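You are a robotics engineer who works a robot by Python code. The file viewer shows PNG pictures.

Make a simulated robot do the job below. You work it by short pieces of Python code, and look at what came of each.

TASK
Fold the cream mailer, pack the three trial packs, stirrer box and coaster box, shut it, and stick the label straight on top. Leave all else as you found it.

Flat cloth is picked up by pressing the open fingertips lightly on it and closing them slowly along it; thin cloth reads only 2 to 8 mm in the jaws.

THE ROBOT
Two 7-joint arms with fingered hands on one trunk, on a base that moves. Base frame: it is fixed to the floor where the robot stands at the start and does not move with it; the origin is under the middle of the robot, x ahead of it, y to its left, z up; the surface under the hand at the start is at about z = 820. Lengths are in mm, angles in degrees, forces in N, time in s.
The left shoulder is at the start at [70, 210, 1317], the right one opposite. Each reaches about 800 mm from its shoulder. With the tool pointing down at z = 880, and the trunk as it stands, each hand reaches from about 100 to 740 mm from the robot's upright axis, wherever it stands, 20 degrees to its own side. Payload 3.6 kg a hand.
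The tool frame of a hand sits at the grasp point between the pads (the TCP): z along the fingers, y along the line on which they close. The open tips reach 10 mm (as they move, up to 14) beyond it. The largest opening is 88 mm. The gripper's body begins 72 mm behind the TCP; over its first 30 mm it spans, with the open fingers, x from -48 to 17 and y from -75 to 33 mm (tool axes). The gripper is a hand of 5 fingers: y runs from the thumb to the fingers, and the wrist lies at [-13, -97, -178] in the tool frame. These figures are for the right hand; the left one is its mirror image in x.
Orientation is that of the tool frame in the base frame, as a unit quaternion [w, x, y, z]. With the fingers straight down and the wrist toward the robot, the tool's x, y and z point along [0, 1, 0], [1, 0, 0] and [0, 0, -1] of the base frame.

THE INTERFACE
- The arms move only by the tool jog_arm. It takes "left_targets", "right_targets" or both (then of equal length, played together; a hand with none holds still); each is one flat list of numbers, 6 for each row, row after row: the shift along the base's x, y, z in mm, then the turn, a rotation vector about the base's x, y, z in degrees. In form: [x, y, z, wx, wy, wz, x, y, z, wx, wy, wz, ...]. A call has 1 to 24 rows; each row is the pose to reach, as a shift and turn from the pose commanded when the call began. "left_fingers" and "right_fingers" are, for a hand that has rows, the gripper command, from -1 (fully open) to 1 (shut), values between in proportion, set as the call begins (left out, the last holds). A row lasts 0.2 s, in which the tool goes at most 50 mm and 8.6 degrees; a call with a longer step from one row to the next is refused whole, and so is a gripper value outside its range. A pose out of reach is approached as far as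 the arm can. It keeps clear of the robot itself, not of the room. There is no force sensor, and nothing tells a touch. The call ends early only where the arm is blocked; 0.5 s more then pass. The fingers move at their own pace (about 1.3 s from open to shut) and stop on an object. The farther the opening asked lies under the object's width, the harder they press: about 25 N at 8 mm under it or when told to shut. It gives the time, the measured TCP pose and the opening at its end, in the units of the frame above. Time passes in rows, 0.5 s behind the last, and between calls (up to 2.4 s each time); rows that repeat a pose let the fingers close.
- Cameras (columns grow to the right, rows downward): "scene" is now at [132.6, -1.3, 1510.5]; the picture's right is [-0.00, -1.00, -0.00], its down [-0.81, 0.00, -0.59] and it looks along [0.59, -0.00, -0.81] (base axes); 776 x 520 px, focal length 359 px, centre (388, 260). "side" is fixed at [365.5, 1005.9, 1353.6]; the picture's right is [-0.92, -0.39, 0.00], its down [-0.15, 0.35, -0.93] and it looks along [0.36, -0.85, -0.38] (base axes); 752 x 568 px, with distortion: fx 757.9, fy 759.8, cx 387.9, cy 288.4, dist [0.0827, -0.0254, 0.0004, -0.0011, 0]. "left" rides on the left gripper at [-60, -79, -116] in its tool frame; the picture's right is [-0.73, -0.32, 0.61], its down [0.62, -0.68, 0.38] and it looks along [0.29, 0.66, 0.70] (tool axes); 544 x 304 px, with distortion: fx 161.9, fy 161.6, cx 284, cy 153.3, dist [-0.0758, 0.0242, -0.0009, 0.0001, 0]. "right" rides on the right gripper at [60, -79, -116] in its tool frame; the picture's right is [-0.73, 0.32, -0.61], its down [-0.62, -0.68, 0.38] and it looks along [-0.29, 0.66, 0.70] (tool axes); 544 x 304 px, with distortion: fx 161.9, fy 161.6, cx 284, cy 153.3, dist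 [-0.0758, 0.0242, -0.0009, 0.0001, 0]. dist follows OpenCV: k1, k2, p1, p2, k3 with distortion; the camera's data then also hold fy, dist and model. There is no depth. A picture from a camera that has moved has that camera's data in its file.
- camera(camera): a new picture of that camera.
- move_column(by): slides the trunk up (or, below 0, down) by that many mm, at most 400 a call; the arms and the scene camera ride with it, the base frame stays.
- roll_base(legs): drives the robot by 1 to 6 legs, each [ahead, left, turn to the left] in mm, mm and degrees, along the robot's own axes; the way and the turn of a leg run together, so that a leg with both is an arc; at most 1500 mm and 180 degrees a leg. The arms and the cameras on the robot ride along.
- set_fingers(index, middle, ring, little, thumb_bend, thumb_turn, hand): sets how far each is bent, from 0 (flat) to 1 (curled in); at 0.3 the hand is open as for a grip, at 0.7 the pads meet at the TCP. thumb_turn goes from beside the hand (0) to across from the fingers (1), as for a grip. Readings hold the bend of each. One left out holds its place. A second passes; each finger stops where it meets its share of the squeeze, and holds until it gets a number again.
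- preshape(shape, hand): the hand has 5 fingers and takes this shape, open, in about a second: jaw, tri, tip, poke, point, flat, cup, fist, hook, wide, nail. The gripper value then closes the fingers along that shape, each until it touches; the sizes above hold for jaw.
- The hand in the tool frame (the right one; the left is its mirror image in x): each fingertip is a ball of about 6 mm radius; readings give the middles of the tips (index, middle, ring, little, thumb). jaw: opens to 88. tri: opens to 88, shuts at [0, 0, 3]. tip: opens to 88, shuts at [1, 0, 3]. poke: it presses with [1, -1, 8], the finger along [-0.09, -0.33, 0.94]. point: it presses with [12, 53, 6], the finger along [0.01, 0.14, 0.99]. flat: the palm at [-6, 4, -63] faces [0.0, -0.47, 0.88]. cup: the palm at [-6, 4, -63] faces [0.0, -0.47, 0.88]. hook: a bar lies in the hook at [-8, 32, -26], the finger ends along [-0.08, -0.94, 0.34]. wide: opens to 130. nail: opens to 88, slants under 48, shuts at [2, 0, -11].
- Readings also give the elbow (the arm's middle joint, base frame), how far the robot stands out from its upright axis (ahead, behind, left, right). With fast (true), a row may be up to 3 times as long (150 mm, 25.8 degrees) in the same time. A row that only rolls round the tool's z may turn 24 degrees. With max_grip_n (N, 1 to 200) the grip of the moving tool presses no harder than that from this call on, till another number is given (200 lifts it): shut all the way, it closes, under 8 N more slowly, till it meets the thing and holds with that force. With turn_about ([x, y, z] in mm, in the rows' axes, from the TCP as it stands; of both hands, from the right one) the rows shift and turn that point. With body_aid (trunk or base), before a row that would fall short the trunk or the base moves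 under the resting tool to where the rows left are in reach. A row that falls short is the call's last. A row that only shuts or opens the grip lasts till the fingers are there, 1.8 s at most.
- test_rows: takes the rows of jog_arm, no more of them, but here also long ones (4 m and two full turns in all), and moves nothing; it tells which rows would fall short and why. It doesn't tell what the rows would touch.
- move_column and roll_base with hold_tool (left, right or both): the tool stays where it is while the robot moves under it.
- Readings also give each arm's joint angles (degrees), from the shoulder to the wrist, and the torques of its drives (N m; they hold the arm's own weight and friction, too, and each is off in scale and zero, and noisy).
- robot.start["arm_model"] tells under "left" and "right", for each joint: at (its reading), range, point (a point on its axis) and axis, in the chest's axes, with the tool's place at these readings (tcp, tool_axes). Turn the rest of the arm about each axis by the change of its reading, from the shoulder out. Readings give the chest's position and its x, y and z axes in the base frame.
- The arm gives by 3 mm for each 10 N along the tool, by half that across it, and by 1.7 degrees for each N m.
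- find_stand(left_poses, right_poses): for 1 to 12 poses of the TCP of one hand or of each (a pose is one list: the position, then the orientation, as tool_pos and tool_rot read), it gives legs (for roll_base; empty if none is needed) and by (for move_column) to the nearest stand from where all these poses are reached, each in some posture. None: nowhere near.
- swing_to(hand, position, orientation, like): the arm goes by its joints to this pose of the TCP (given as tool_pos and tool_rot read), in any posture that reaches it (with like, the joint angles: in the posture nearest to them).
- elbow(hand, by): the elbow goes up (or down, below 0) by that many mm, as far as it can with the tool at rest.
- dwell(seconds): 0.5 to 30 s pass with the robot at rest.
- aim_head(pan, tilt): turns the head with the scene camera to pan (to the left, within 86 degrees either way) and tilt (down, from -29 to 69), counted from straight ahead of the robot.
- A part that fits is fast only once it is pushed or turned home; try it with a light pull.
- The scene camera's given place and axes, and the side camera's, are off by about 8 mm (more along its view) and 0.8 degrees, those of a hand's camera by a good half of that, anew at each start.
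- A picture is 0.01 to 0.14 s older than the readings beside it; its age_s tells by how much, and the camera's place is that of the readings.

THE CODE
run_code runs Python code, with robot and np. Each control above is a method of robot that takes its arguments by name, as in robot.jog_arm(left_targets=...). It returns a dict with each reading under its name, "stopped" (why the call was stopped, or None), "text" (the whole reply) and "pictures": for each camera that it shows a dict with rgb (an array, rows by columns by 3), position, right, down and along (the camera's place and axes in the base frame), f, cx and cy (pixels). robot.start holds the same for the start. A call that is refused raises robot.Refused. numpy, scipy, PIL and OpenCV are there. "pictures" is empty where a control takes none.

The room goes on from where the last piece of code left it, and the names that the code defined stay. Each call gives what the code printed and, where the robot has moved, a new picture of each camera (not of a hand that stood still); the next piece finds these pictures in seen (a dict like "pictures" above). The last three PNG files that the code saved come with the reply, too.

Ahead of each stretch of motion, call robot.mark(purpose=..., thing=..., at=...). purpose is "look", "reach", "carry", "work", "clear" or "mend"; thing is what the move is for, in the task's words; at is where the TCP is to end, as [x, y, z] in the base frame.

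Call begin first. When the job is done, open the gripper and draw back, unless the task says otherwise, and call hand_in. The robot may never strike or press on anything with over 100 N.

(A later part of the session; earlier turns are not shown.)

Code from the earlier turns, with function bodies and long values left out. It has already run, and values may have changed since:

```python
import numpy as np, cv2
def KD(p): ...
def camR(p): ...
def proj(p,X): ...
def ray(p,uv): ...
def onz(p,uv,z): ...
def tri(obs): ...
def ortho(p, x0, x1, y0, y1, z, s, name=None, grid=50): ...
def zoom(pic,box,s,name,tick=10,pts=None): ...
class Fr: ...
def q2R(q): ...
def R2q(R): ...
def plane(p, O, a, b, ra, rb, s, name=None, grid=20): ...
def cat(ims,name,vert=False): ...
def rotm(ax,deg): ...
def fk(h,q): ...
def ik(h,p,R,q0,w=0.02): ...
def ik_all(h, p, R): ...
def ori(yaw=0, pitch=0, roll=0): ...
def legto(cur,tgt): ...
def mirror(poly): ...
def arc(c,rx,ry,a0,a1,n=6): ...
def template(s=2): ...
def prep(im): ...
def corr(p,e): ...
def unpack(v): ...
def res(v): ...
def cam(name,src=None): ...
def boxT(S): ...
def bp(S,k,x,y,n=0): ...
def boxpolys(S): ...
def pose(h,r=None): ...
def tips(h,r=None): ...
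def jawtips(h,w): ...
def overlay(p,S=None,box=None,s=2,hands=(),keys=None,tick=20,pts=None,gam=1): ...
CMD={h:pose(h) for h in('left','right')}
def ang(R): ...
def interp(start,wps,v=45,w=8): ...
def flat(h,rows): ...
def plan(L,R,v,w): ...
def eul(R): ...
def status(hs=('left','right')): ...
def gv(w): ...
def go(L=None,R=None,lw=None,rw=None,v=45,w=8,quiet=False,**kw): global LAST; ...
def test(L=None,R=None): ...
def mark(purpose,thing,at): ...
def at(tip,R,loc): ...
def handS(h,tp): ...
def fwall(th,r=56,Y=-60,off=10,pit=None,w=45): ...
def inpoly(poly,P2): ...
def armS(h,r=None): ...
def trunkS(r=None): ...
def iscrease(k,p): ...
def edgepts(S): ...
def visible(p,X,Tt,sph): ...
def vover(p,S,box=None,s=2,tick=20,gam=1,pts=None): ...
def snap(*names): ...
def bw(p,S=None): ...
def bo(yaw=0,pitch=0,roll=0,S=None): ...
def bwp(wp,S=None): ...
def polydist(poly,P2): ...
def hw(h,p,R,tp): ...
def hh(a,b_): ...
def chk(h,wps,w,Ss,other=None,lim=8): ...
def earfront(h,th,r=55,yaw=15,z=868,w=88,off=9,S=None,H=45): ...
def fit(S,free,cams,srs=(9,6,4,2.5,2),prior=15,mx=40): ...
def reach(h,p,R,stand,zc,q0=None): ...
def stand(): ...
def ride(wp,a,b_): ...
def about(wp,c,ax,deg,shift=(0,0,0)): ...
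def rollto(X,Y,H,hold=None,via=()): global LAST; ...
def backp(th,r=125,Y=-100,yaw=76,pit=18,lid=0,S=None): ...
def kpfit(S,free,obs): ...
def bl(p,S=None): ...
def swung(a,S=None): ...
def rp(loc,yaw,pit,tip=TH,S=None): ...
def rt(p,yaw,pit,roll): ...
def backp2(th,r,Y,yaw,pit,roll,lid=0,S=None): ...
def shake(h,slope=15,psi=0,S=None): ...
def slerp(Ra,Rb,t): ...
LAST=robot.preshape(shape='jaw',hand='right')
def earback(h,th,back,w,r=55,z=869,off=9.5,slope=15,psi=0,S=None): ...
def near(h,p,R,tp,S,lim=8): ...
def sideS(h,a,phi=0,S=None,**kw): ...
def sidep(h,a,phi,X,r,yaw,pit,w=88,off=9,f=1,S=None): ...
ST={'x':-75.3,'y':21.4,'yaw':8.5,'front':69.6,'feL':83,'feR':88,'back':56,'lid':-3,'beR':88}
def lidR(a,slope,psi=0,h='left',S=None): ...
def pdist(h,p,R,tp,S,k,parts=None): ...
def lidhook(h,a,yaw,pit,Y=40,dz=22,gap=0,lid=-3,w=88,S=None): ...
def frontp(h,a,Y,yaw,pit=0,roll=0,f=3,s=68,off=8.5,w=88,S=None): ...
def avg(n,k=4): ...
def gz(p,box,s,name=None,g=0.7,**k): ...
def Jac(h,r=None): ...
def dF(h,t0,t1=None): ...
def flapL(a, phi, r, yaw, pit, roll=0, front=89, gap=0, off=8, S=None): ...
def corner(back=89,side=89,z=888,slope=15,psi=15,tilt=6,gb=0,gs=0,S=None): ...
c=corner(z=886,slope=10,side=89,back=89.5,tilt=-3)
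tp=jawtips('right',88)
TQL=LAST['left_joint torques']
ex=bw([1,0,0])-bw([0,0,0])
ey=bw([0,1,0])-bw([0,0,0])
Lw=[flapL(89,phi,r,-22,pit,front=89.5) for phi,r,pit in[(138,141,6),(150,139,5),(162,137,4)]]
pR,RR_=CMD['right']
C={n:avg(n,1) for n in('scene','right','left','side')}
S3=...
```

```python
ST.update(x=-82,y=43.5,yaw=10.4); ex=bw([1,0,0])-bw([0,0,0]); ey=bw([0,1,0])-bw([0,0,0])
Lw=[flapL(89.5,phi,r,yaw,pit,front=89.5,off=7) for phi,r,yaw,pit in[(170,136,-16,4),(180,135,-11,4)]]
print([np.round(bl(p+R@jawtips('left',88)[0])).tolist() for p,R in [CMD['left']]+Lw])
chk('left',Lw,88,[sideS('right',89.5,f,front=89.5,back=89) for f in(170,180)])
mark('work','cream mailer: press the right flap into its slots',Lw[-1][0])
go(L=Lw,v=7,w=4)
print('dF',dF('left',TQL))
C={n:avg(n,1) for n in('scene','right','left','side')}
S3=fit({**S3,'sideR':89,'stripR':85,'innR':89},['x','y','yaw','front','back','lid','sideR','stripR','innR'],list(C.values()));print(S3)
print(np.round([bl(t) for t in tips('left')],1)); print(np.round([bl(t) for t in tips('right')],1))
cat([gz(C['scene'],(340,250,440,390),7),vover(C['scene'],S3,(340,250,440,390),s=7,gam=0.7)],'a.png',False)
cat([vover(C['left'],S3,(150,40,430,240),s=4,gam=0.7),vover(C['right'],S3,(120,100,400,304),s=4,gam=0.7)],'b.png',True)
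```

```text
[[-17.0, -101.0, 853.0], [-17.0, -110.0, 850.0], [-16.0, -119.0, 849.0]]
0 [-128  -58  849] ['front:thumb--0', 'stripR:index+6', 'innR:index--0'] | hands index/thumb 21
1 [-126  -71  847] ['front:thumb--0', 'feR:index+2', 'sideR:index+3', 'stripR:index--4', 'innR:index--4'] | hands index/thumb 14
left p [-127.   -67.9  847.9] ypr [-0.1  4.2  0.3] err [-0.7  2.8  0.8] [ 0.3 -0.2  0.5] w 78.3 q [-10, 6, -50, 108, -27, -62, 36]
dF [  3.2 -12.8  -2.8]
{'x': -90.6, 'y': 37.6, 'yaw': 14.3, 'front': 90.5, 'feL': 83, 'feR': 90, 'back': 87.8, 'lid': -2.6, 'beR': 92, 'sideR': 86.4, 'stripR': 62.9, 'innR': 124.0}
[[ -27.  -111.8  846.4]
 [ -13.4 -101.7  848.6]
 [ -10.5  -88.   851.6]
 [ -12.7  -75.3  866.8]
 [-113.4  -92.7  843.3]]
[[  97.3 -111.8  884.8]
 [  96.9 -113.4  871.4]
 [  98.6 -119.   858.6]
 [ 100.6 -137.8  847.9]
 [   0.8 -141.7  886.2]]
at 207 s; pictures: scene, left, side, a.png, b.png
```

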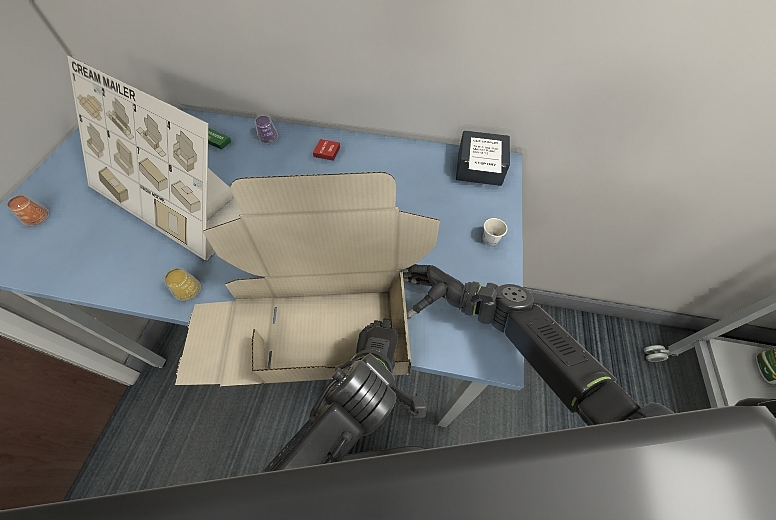

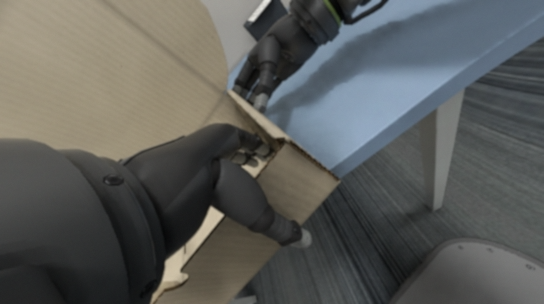

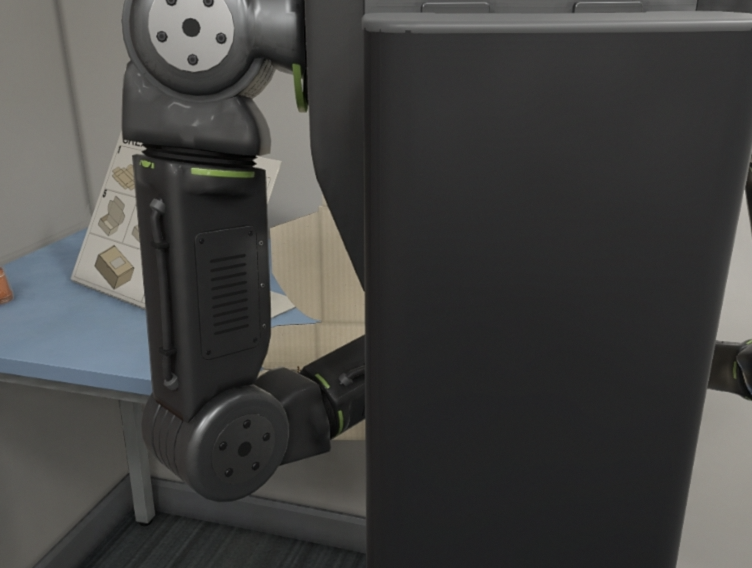

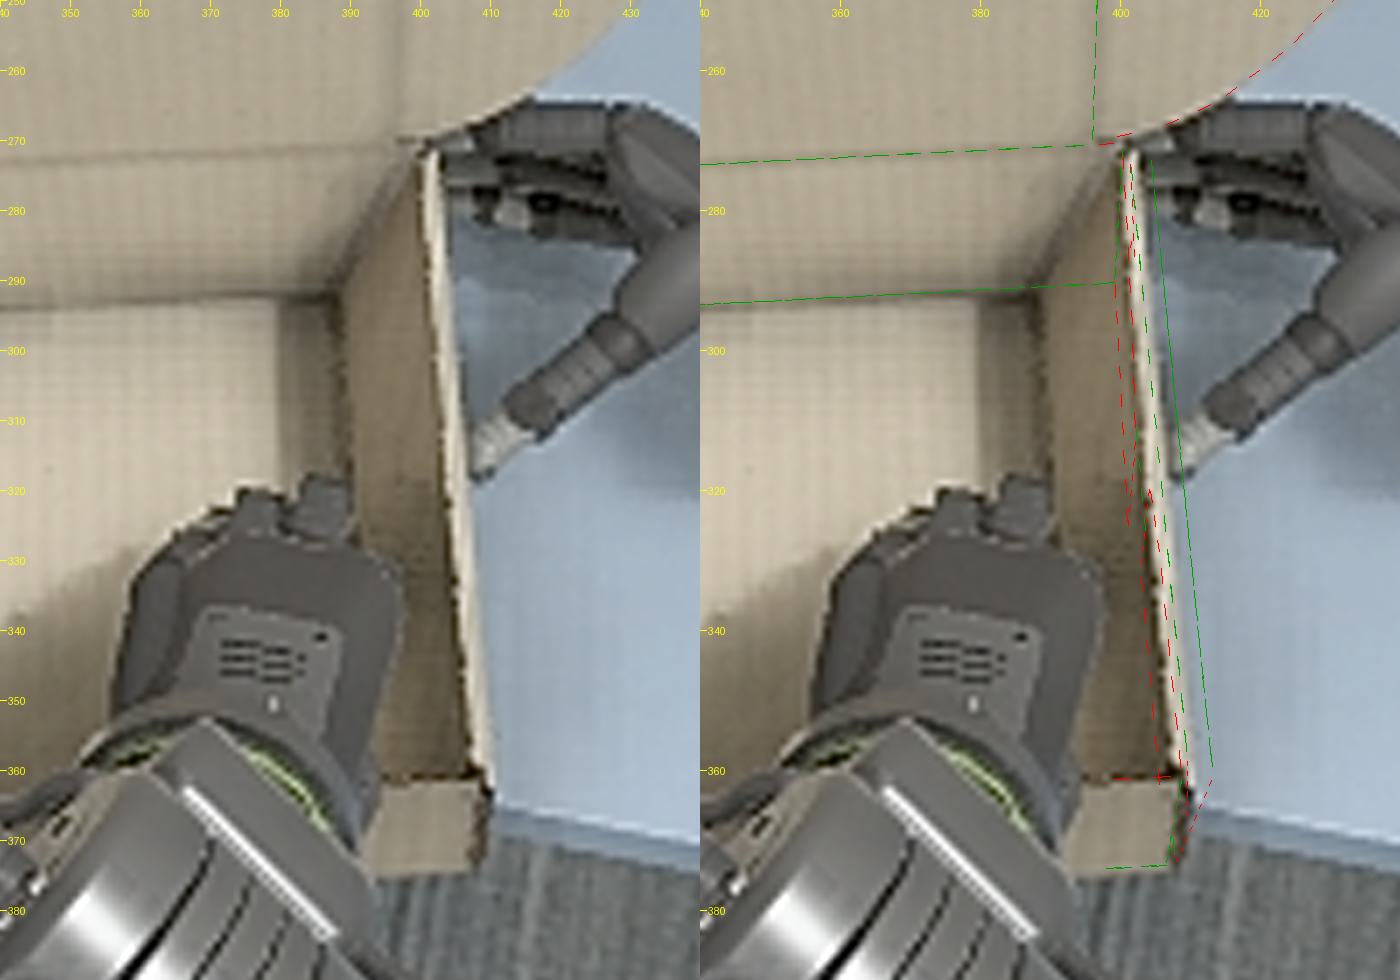

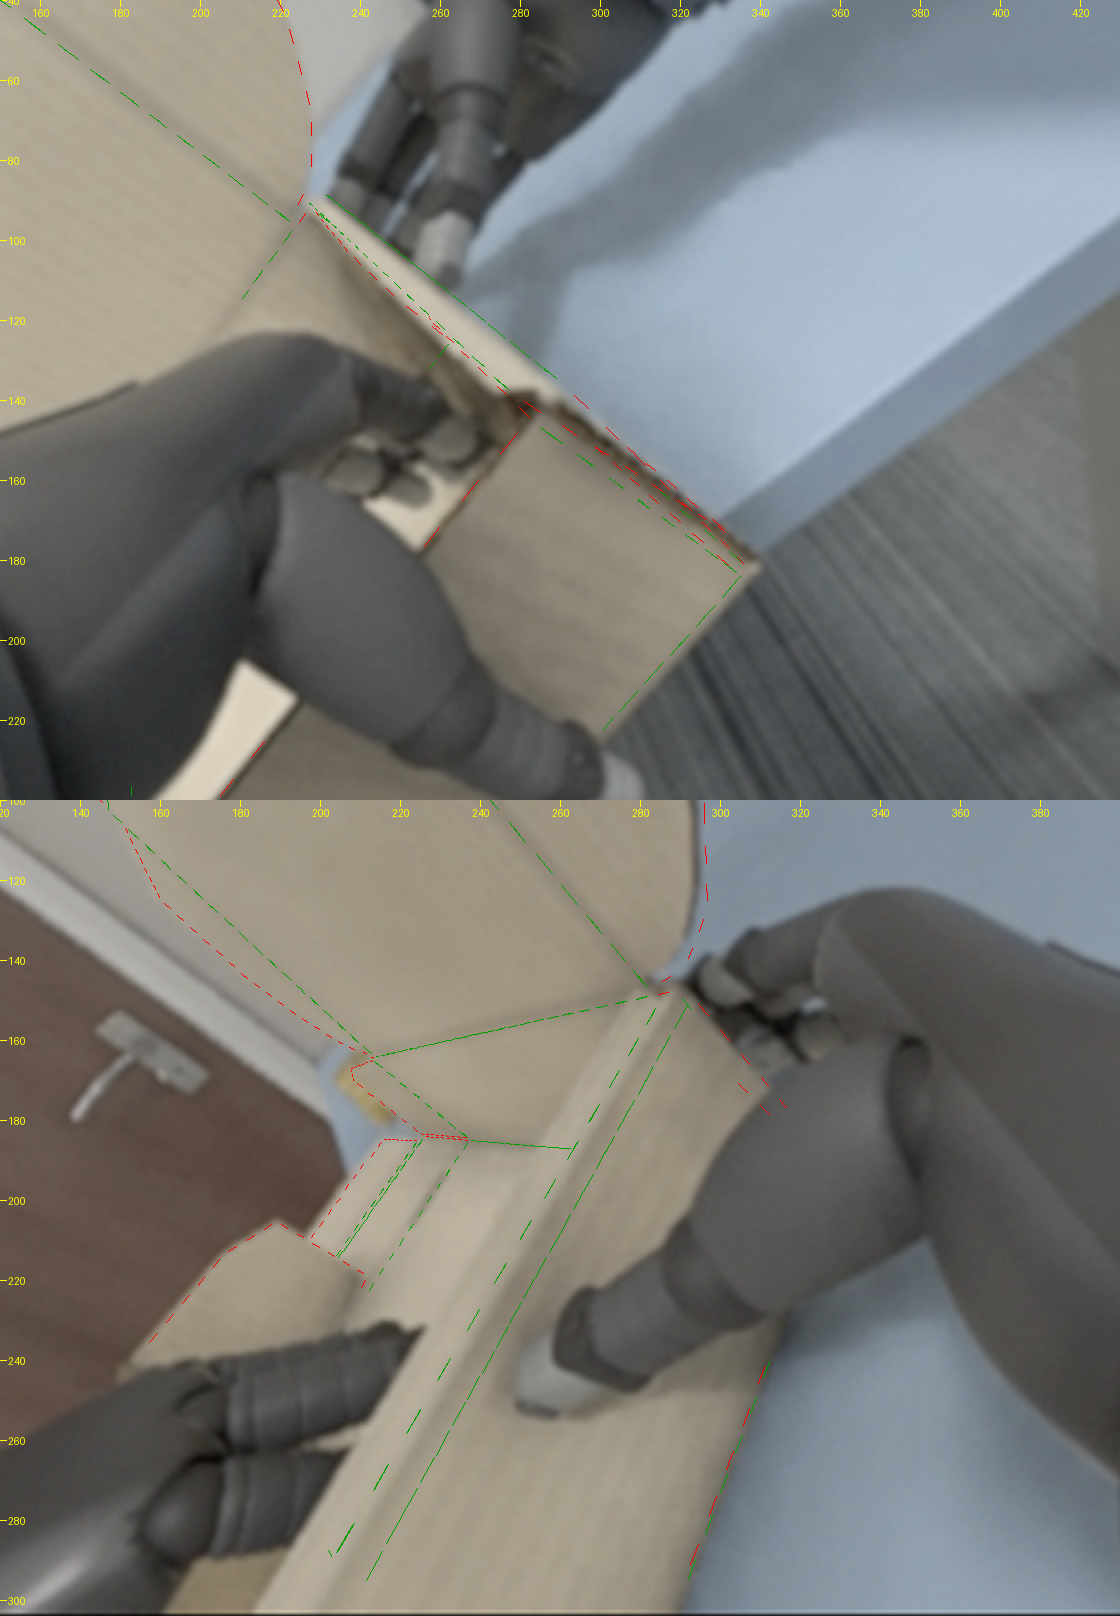

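```python
S3.update(sideR=89,stripR=82,innR=87)
Q=kpfit(S3,['innR'],[(C['scene'],('innR',81,-293,-1.5),(388,292))]); print(Q)
ST.update(x=-90.6,y=37.6,yaw=14.3,front=90,back=88); ex=bw([1,0,0])-bw([0,0,0]); ey=bw([0,1,0])-bw([0,0,0])
pL,RL=CMD['left']; pR,RR_=CMD['right']
mark('work','cream mailer: ease off the right flap',pR-ey*7)
go(L=[(pL+ey*9,RL)],R=[(pR-ey*7+ex*3,RR_)],v=4.6)
print('dF',dF('left',TQL))
C={n:avg(n,2) for n in('scene','right','left','side')}
S3=fit(S3,['x','y','yaw','front','back','lid'],list(C.values()));print(S3)
print(np.round([bl(t,S3) for t in tips('left')],1)); print(np.round([bl(t,S3) for t in tips('right')],1))
cat([gz(C['scene'],(340,250,440,390),7),vover(C['scene'],S3,(340,250,440,390),s=7,gam=0.7)],'a.png',False)
cat([gz(C['left'],(150,40,430,240),4),gz(C['right'],(120,100,400,304),4)],'b.png',True)
```

```text
res 0.3
{'x': -90.6, 'y': 37.6, 'yaw': 14.3, 'front': 90.5, 'feL': 83, 'feR': 90, 'back': 87.8, 'lid': -2.6, 'beR': 92, 'sideR': 89, 'stripR': 82, 'innR': 83.9}
left p [-128.7  -62.7  848.9] ypr [-0.5  4.1  0. ] err [-0.2 -0.8  1.8] [ 0.  -0.1  0.1] w 80.7 q [-10, 8, -49, 110, -26, -62, 35]
right p [ -5.8 -79.7 883. ] ypr [ 10.2 -16.   80.4] err [-0.7 -1.6 -0.9] [ 0.1 -0.2  0.2] w 80.8 q [2, 25, -23, 74, 125, -48, -25]
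dF [ 0.4 -5.2 -0.6]
{'x': -88.7, 'y': 35.7, 'yaw': 16.0, 'front': 89.6, 'feL': 83, 'feR': 90, 'back': 87.5, 'lid': -2.2, 'beR': 92, 'sideR': 89, 'stripR': 82, 'innR': 87}
[[ -28.1 -104.2  848. ]
 [ -14.9  -89.2  849.5]
 [ -10.7  -75.9  852.4]
 [ -11.4  -62.9  867.6]
 [-113.5  -69.9  844.3]]
[[  96.2 -121.5  884.6]
 [  95.7 -123.1  871.2]
 [  96.9 -128.8  858.4]
 [  96.9 -147.7  847.7]
 [   1.9 -139.9  885.2]]
at 210 s; pictures: scene, right, left, side, a.png, b.png
```

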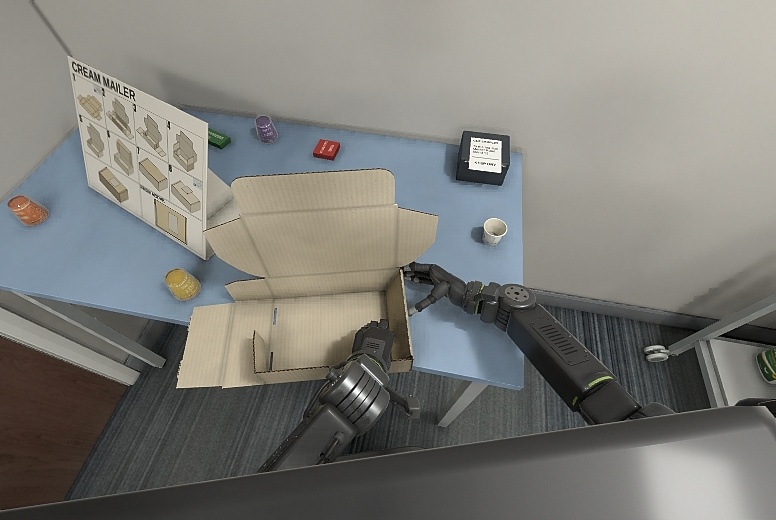

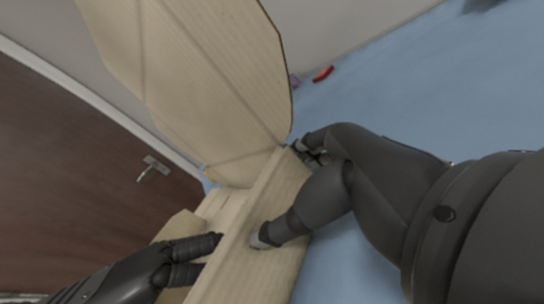

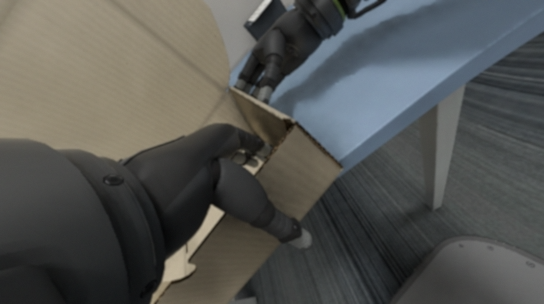

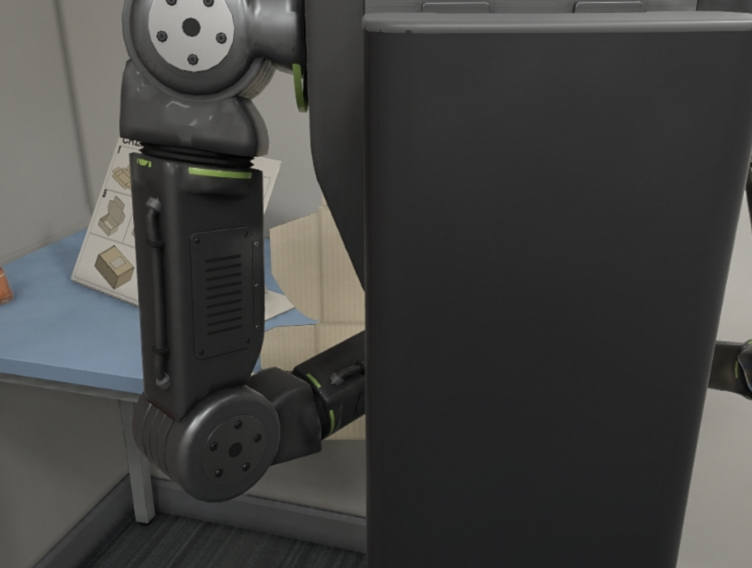

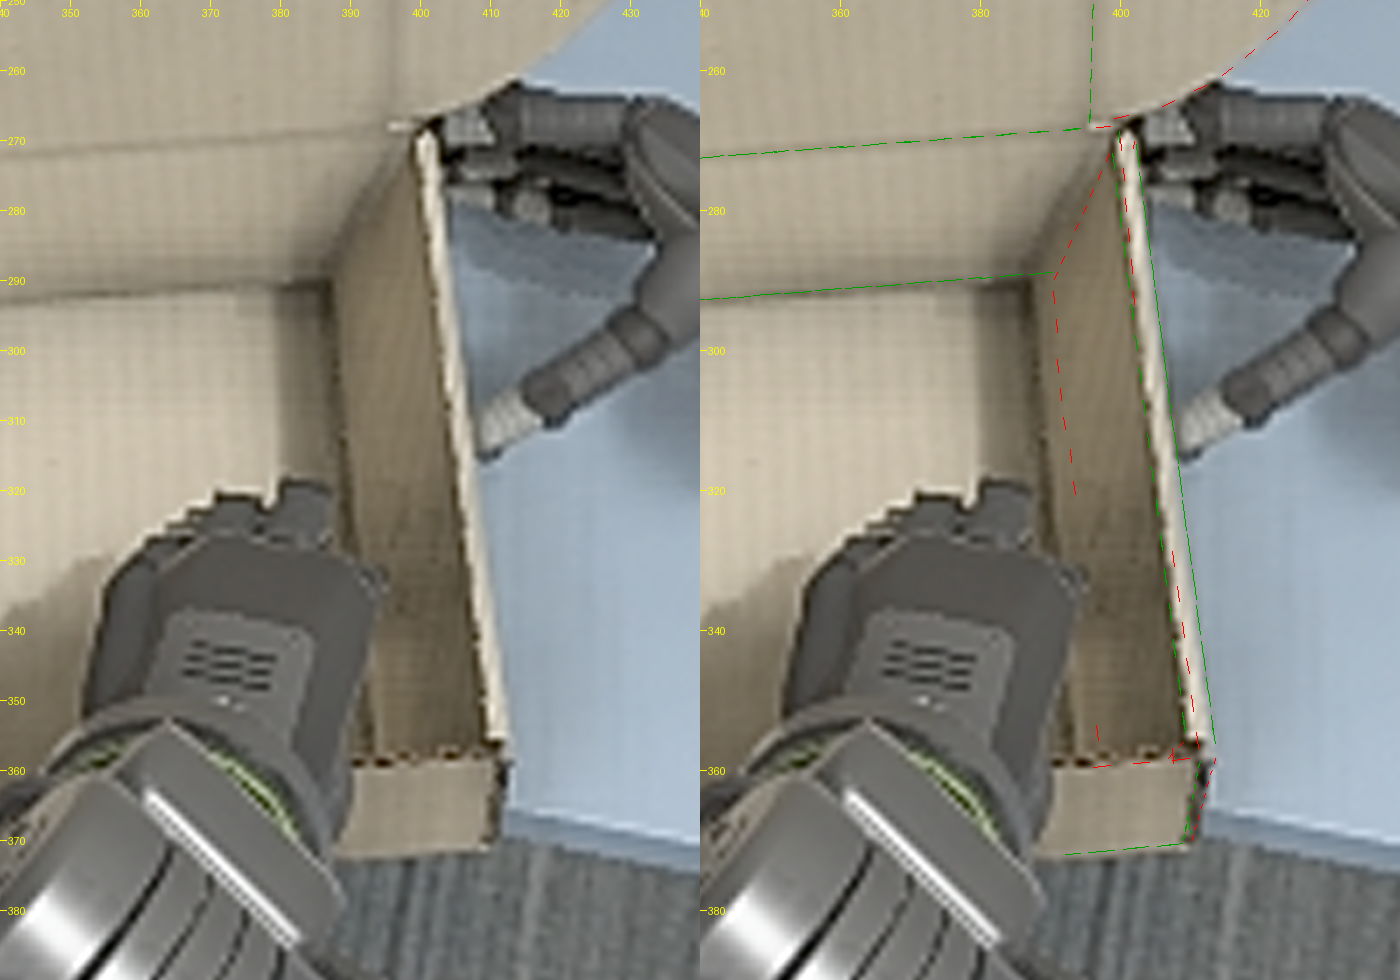

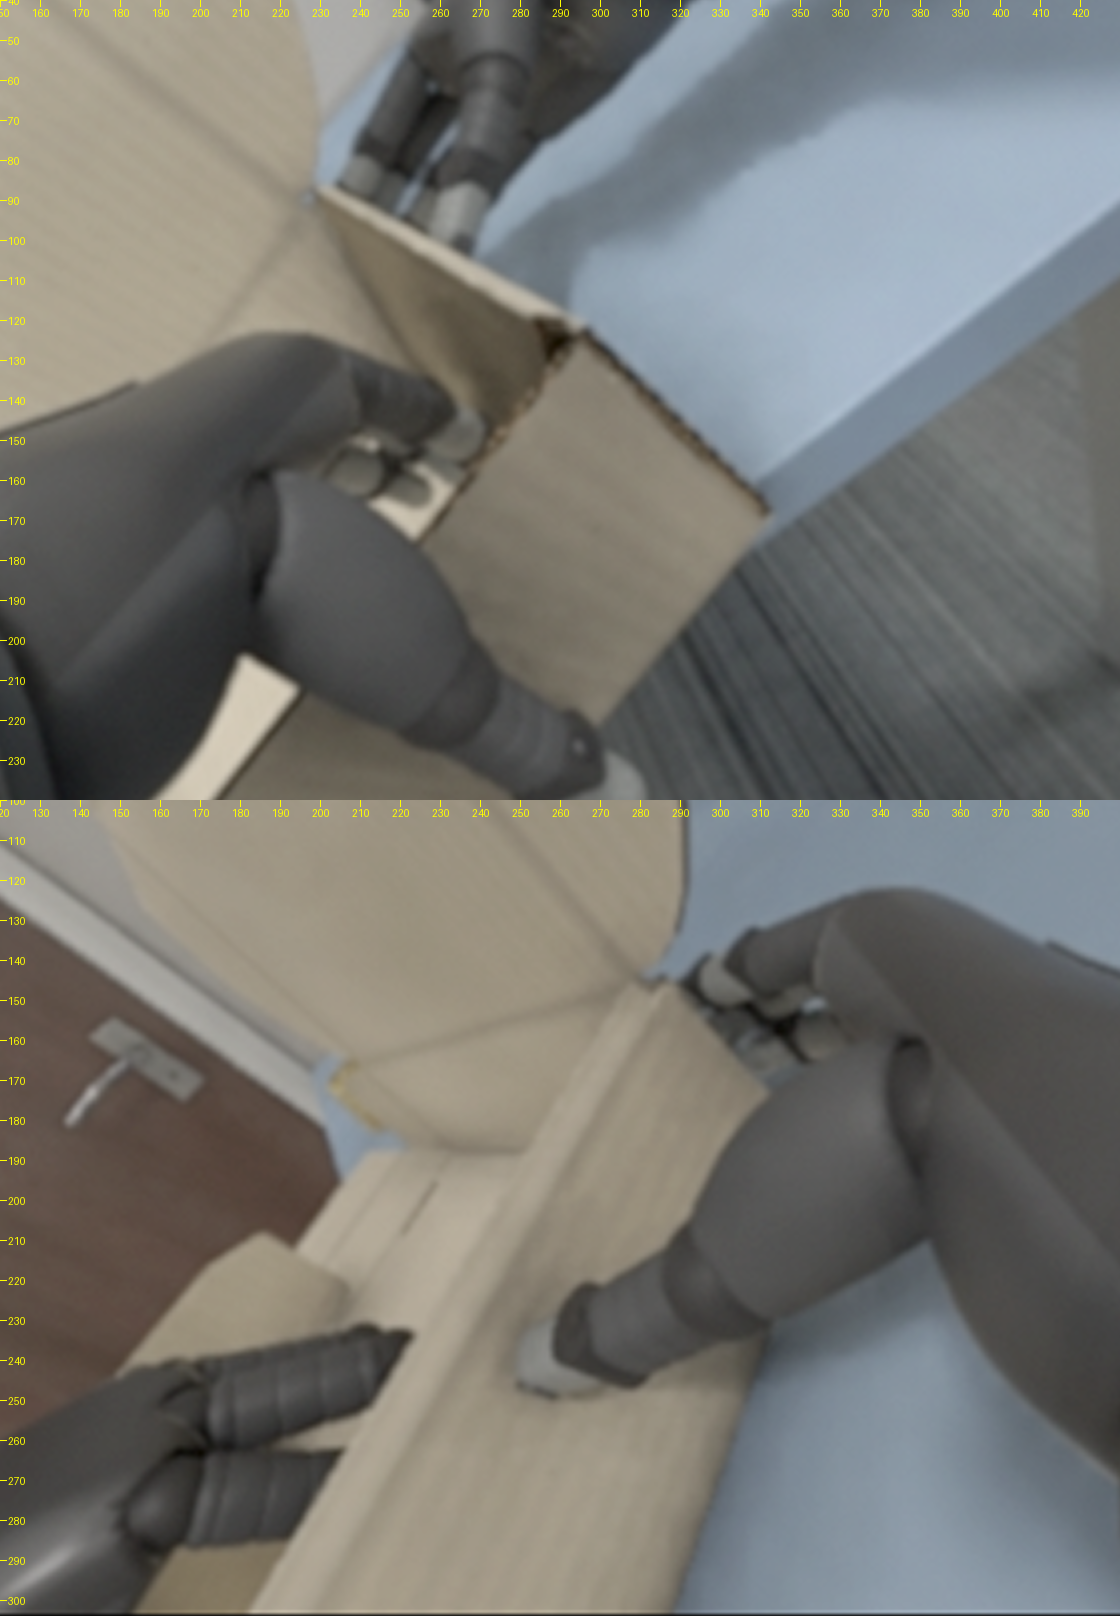

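```python
ST.update(x=-88.7,y=35.7,yaw=16); ex=bw([1,0,0])-bw([0,0,0]); ey=bw([0,1,0])-bw([0,0,0])
print(LAST['left_bend'],np.array(LAST['left_fingertips']),LAST['right_bend'],np.array(LAST['right_fingertips']))
mark('work','cream mailer: press the right flap into its slots',CMD['left'][0])
LAST=robot.set_fingers(index=0.1,hand='left'); status()
print(LAST['left_bend'],np.array(LAST['left_fingertips']))
print('dF',dF('left',TQL))
C={n:avg(n,2) for n in('scene','right','left','side')}
S3=fit({**S3,'innR':82},['x','y','yaw','front','back','lid'],list(C.values()));print(S3)
print(np.round([bl(t,S3) for t in tips('left')],1)); print(np.round([bl(t,S3) for t in tips('right')],1))
cat([gz(C['scene'],(340,250,440,390),7),vover(C['scene'],S3,(340,250,440,390),s=7,gam=0.7)],'a.png',False)
cat([gz(C['left'],(150,40,430,240),4),gz(C['right'],(120,100,400,304),4)],'b.png',True)
```

```text
[0.36, 0.3, 0.3, 0.31, 0.34, 0.97] [[ -9.1  41.6   3.9]
 [  9.   50.1   3. ]
 [ 23.   50.6   0.1]
 [ 35.2  47.3 -15.3]
 [ -0.4 -50.    1. ]] [0.31, 0.3, 0.3, 0.3, 0.34, 0.97] [[  4.4  49.6   2.9]
 [ -9.1  49.5   3.6]
 [-22.6  50.2  -0.1]
 [-36.3  47.4 -16.7]
 [  0.4 -46.4   1.9]]
left p [-130.6  -62.8  848.9] ypr [-0.2  4.1 -0. ] err [-2.1 -0.9  1.8] [-0.  -0.1  0.4] w 107.0 q [-11, 8, -49, 110, -26, -62, 35]
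right p [ -3.8 -78.3 882.8] ypr [ 10.1 -16.   80.4] err [ 1.4 -0.3 -1.1] [ 0.1 -0.2  0.1] w 78.0 q [2, 25, -23, 74, 125, -47, -25]
[0.1, 0.3, 0.3, 0.31, 0.34, 0.97] [[ -6.8  69.6 -10. ]
 [  9.   50.1   3. ]
 [ 23.   50.6   0.1]
 [ 35.2  47.3 -15.3]
 [ -0.4 -50.    1. ]]
dF [ 2.8 -5.7 -0.7]
{'x': -88.0, 'y': 34.4, 'yaw': 16.6, 'front': 87.7, 'feL': 83, 'feR': 90, 'back': 88.1, 'lid': -3.5, 'beR': 92, 'sideR': 89, 'stripR': 82, 'innR': 82}
[[  -4.8 -107.4  863.9]
 [ -18.   -86.9  849.5]
 [ -13.7  -73.6  852.4]
 [ -14.3  -60.6  867.6]
 [-116.4  -66.9  844.3]]
[[  97.  -120.5  884.4]
 [  97.1 -123.1  870.7]
 [  97.6 -127.8  858.2]
 [  97.4 -146.7  847.5]
 [   1.9 -139.2  885.2]]
at 212 s; pictures: scene, left, side, a.png, b.png
```

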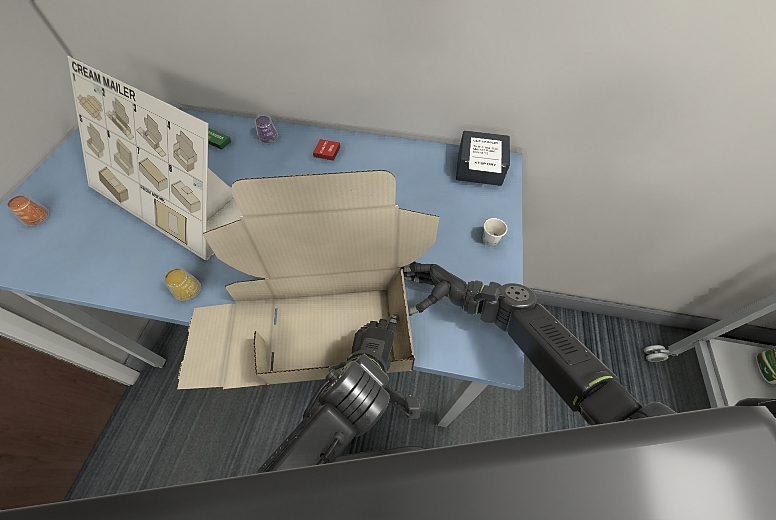

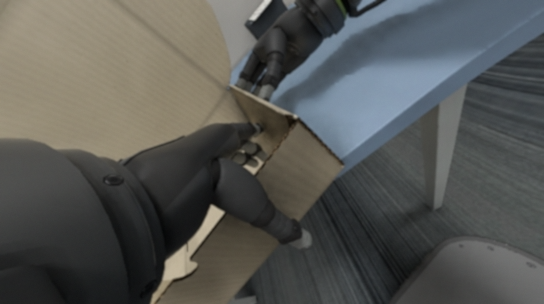

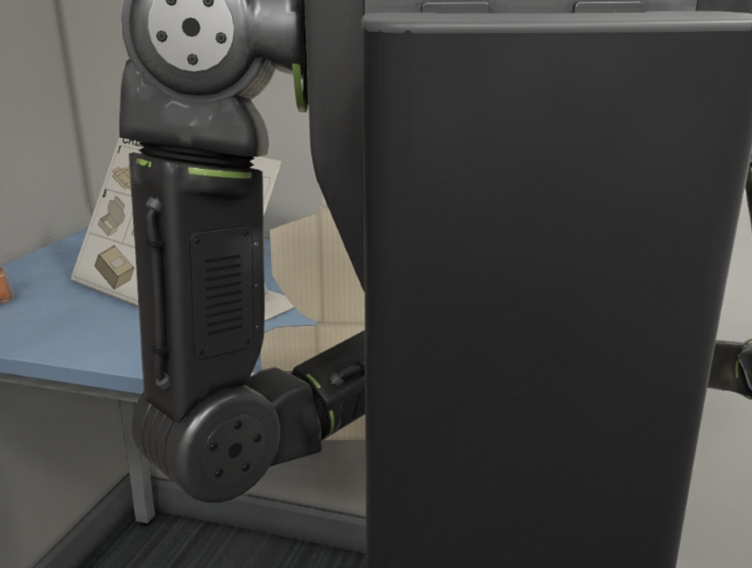

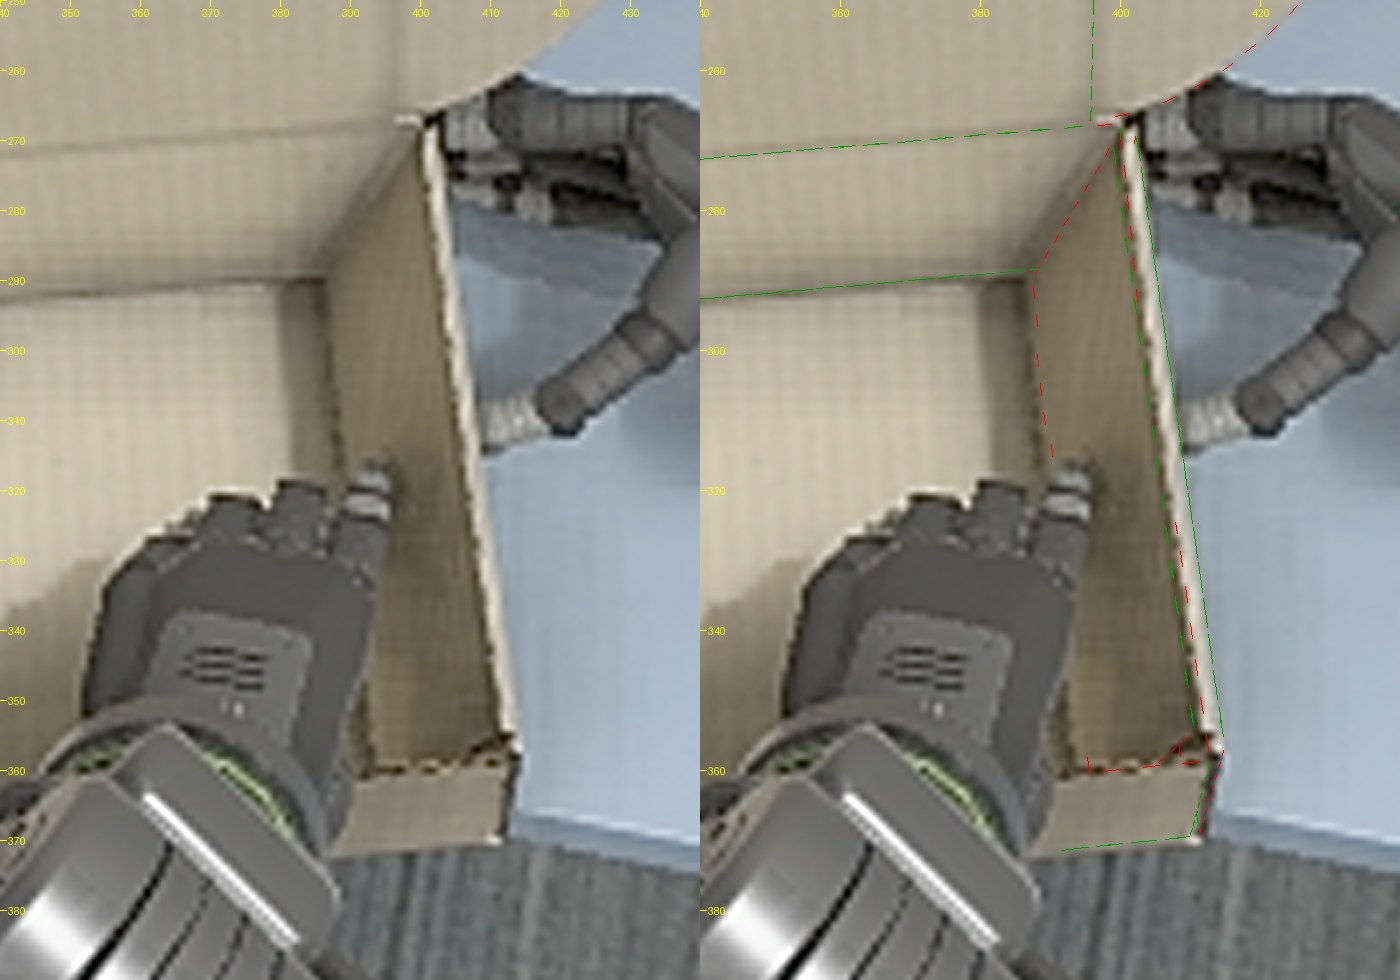

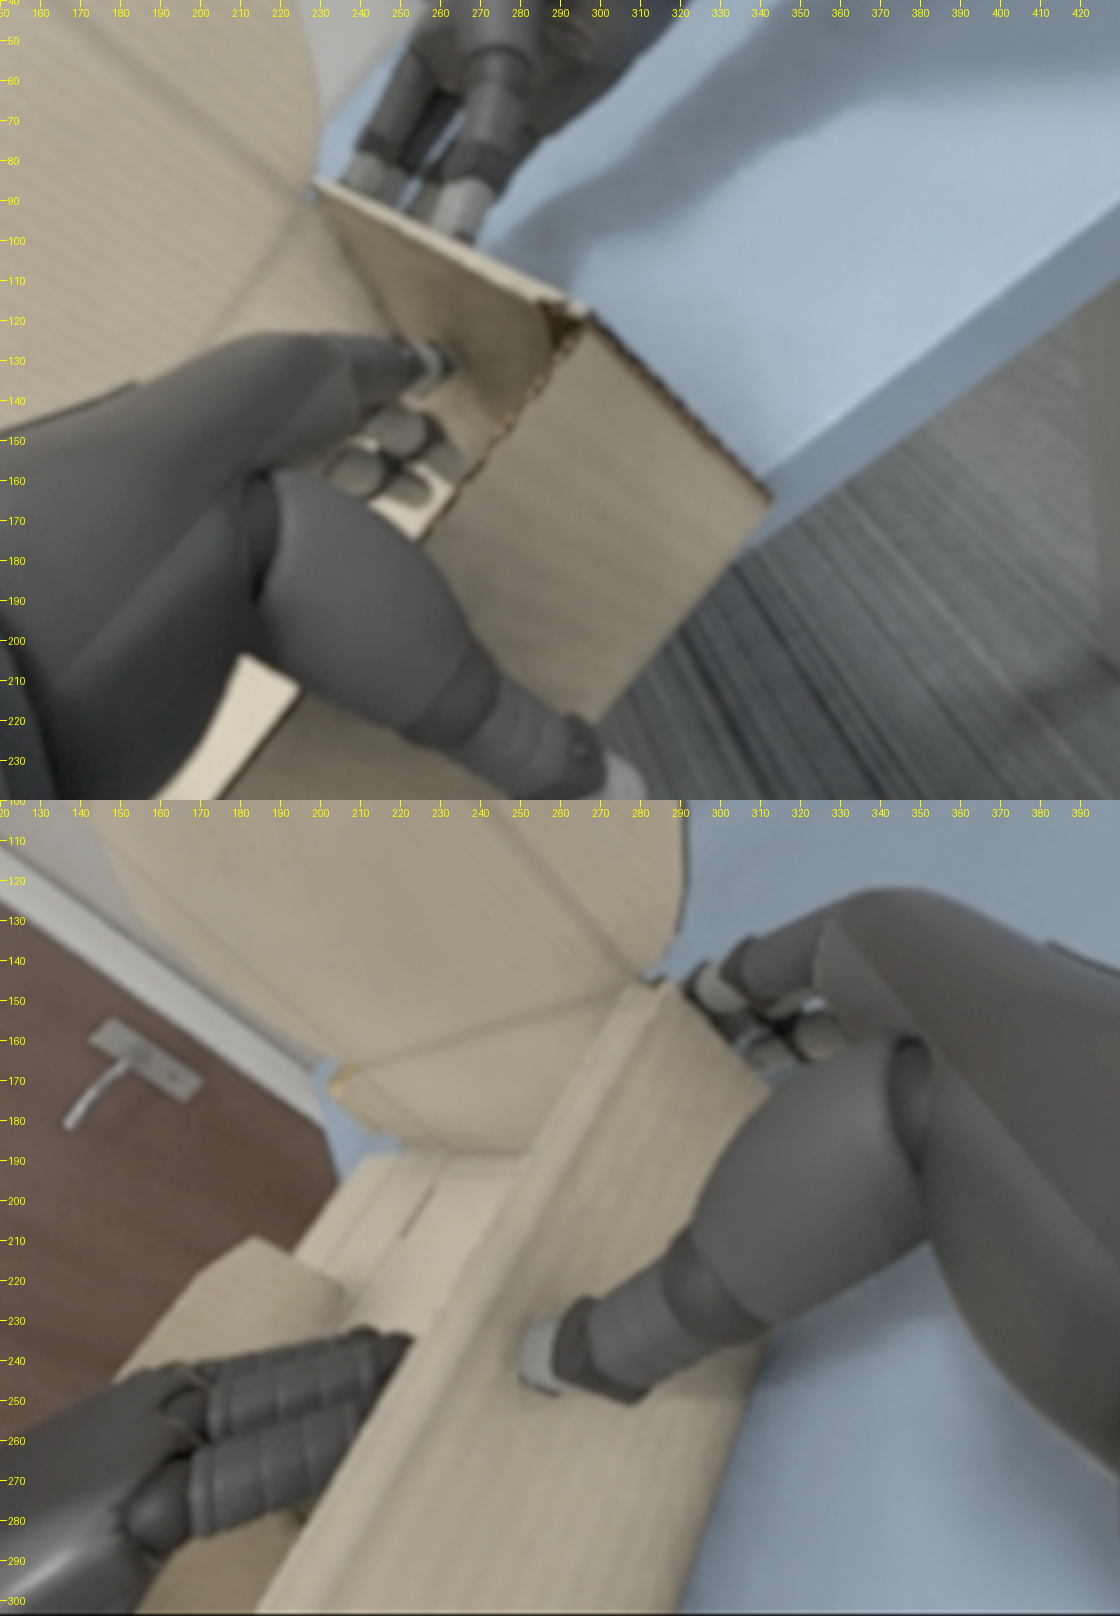

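```python
ST.update(x=-88,y=34.4,yaw=16.6); ex=bw([1,0,0])-bw([0,0,0]); ey=bw([0,1,0])-bw([0,0,0])
pL,RL=CMD['left']; tl=tips('left')[0]; tr=tips('right')[0]
l1=about(CMD['left'],tl,ex,-6,ex*2+[0,0,-9]+ey*1); l2=(l1[0]-ey*9,l1[1])
r1=about(CMD['right'],tr,ey,-8,[0,0,-2]); r2=(r1[0]+ey*7-ex*2,r1[1])
print(np.round(bl(l1[0]+l1[1]@[13,-97,-178])-bl(pL+RL@[13,-97,-178])), np.round(bl(r1[0]+r1[1]@[0,-46,2])))
mark('work','cream mailer: press the right flap into its slots',l2[0])
go(L=[l1,l2],R=[r1,r2],v=5,w=4.1)
def look(keys=('x','y','yaw','front','back','lid'),n=2,names=('scene','right','left','side'),**kw):
    global C,S3
    C={k:avg(k,n) for k in names}; S3=fit({**S3,**kw},list(keys),list(C.values())); print(S3)
print('dF',dF('left',TQL)); look(innR=88)
print(np.round([bl(t,S3) for t in tips('left')],1)); print(np.round([bl(t,S3) for t in tips('right')],1))
cat([gz(C['scene'],(340,250,440,390),7),vover(C['scene'],{**S3,'sideR':90,'stripR':90,'innR':90},(340,250,440,390),s=7,gam=0.7)],'a.png',False)
cat([gz(C['left'],(150,40,430,240),4),gz(C['right'],(120,100,400,304),4)],'b.png',True)
```

```text
[  2.  17. -17.] [   2. -137.  871.]
left p [-126.2  -68.8  839.3] ypr [-0.1  7.  -6. ] err [-2.5  2.1  3.9] [-0.3 -1.2  0.7] w 112.3 q [-12, 9, -48, 107, -23, -53, 39]
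right p [ -4.2 -77.4 875.8] ypr [51.1 25.1 78.7] err [ 4.4 -5.7  0.8] [0.1 0.3 0.7] w 76.8 q [3, 21, -19, 68, 126, -52, -37]
dF [ 11.  -12.7  -7.7]
{'x': -86.1, 'y': 36.8, 'yaw': 16.4, 'front': 88.1, 'feL': 83, 'feR': 90, 'back': 88.2, 'lid': -2.5, 'beR': 92, 'sideR': 89, 'stripR': 82, 'innR': 88}
[[   0.6 -113.8  862.9]
 [ -17.6  -95.3  841.5]
 [ -13.4  -81.7  842.9]
 [ -14.5  -67.1  856.4]
 [-117.5  -76.3  832. ]]
[[  97.2 -122.   884.5]
 [  95.9 -123.   870.2]
 [  98.1 -127.7  857.8]
 [  99.5 -146.5  847.1]
 [  -0.6 -140.2  871.9]]
at 215 s; pictures: scene, right, left, side, a.png, b.png
```

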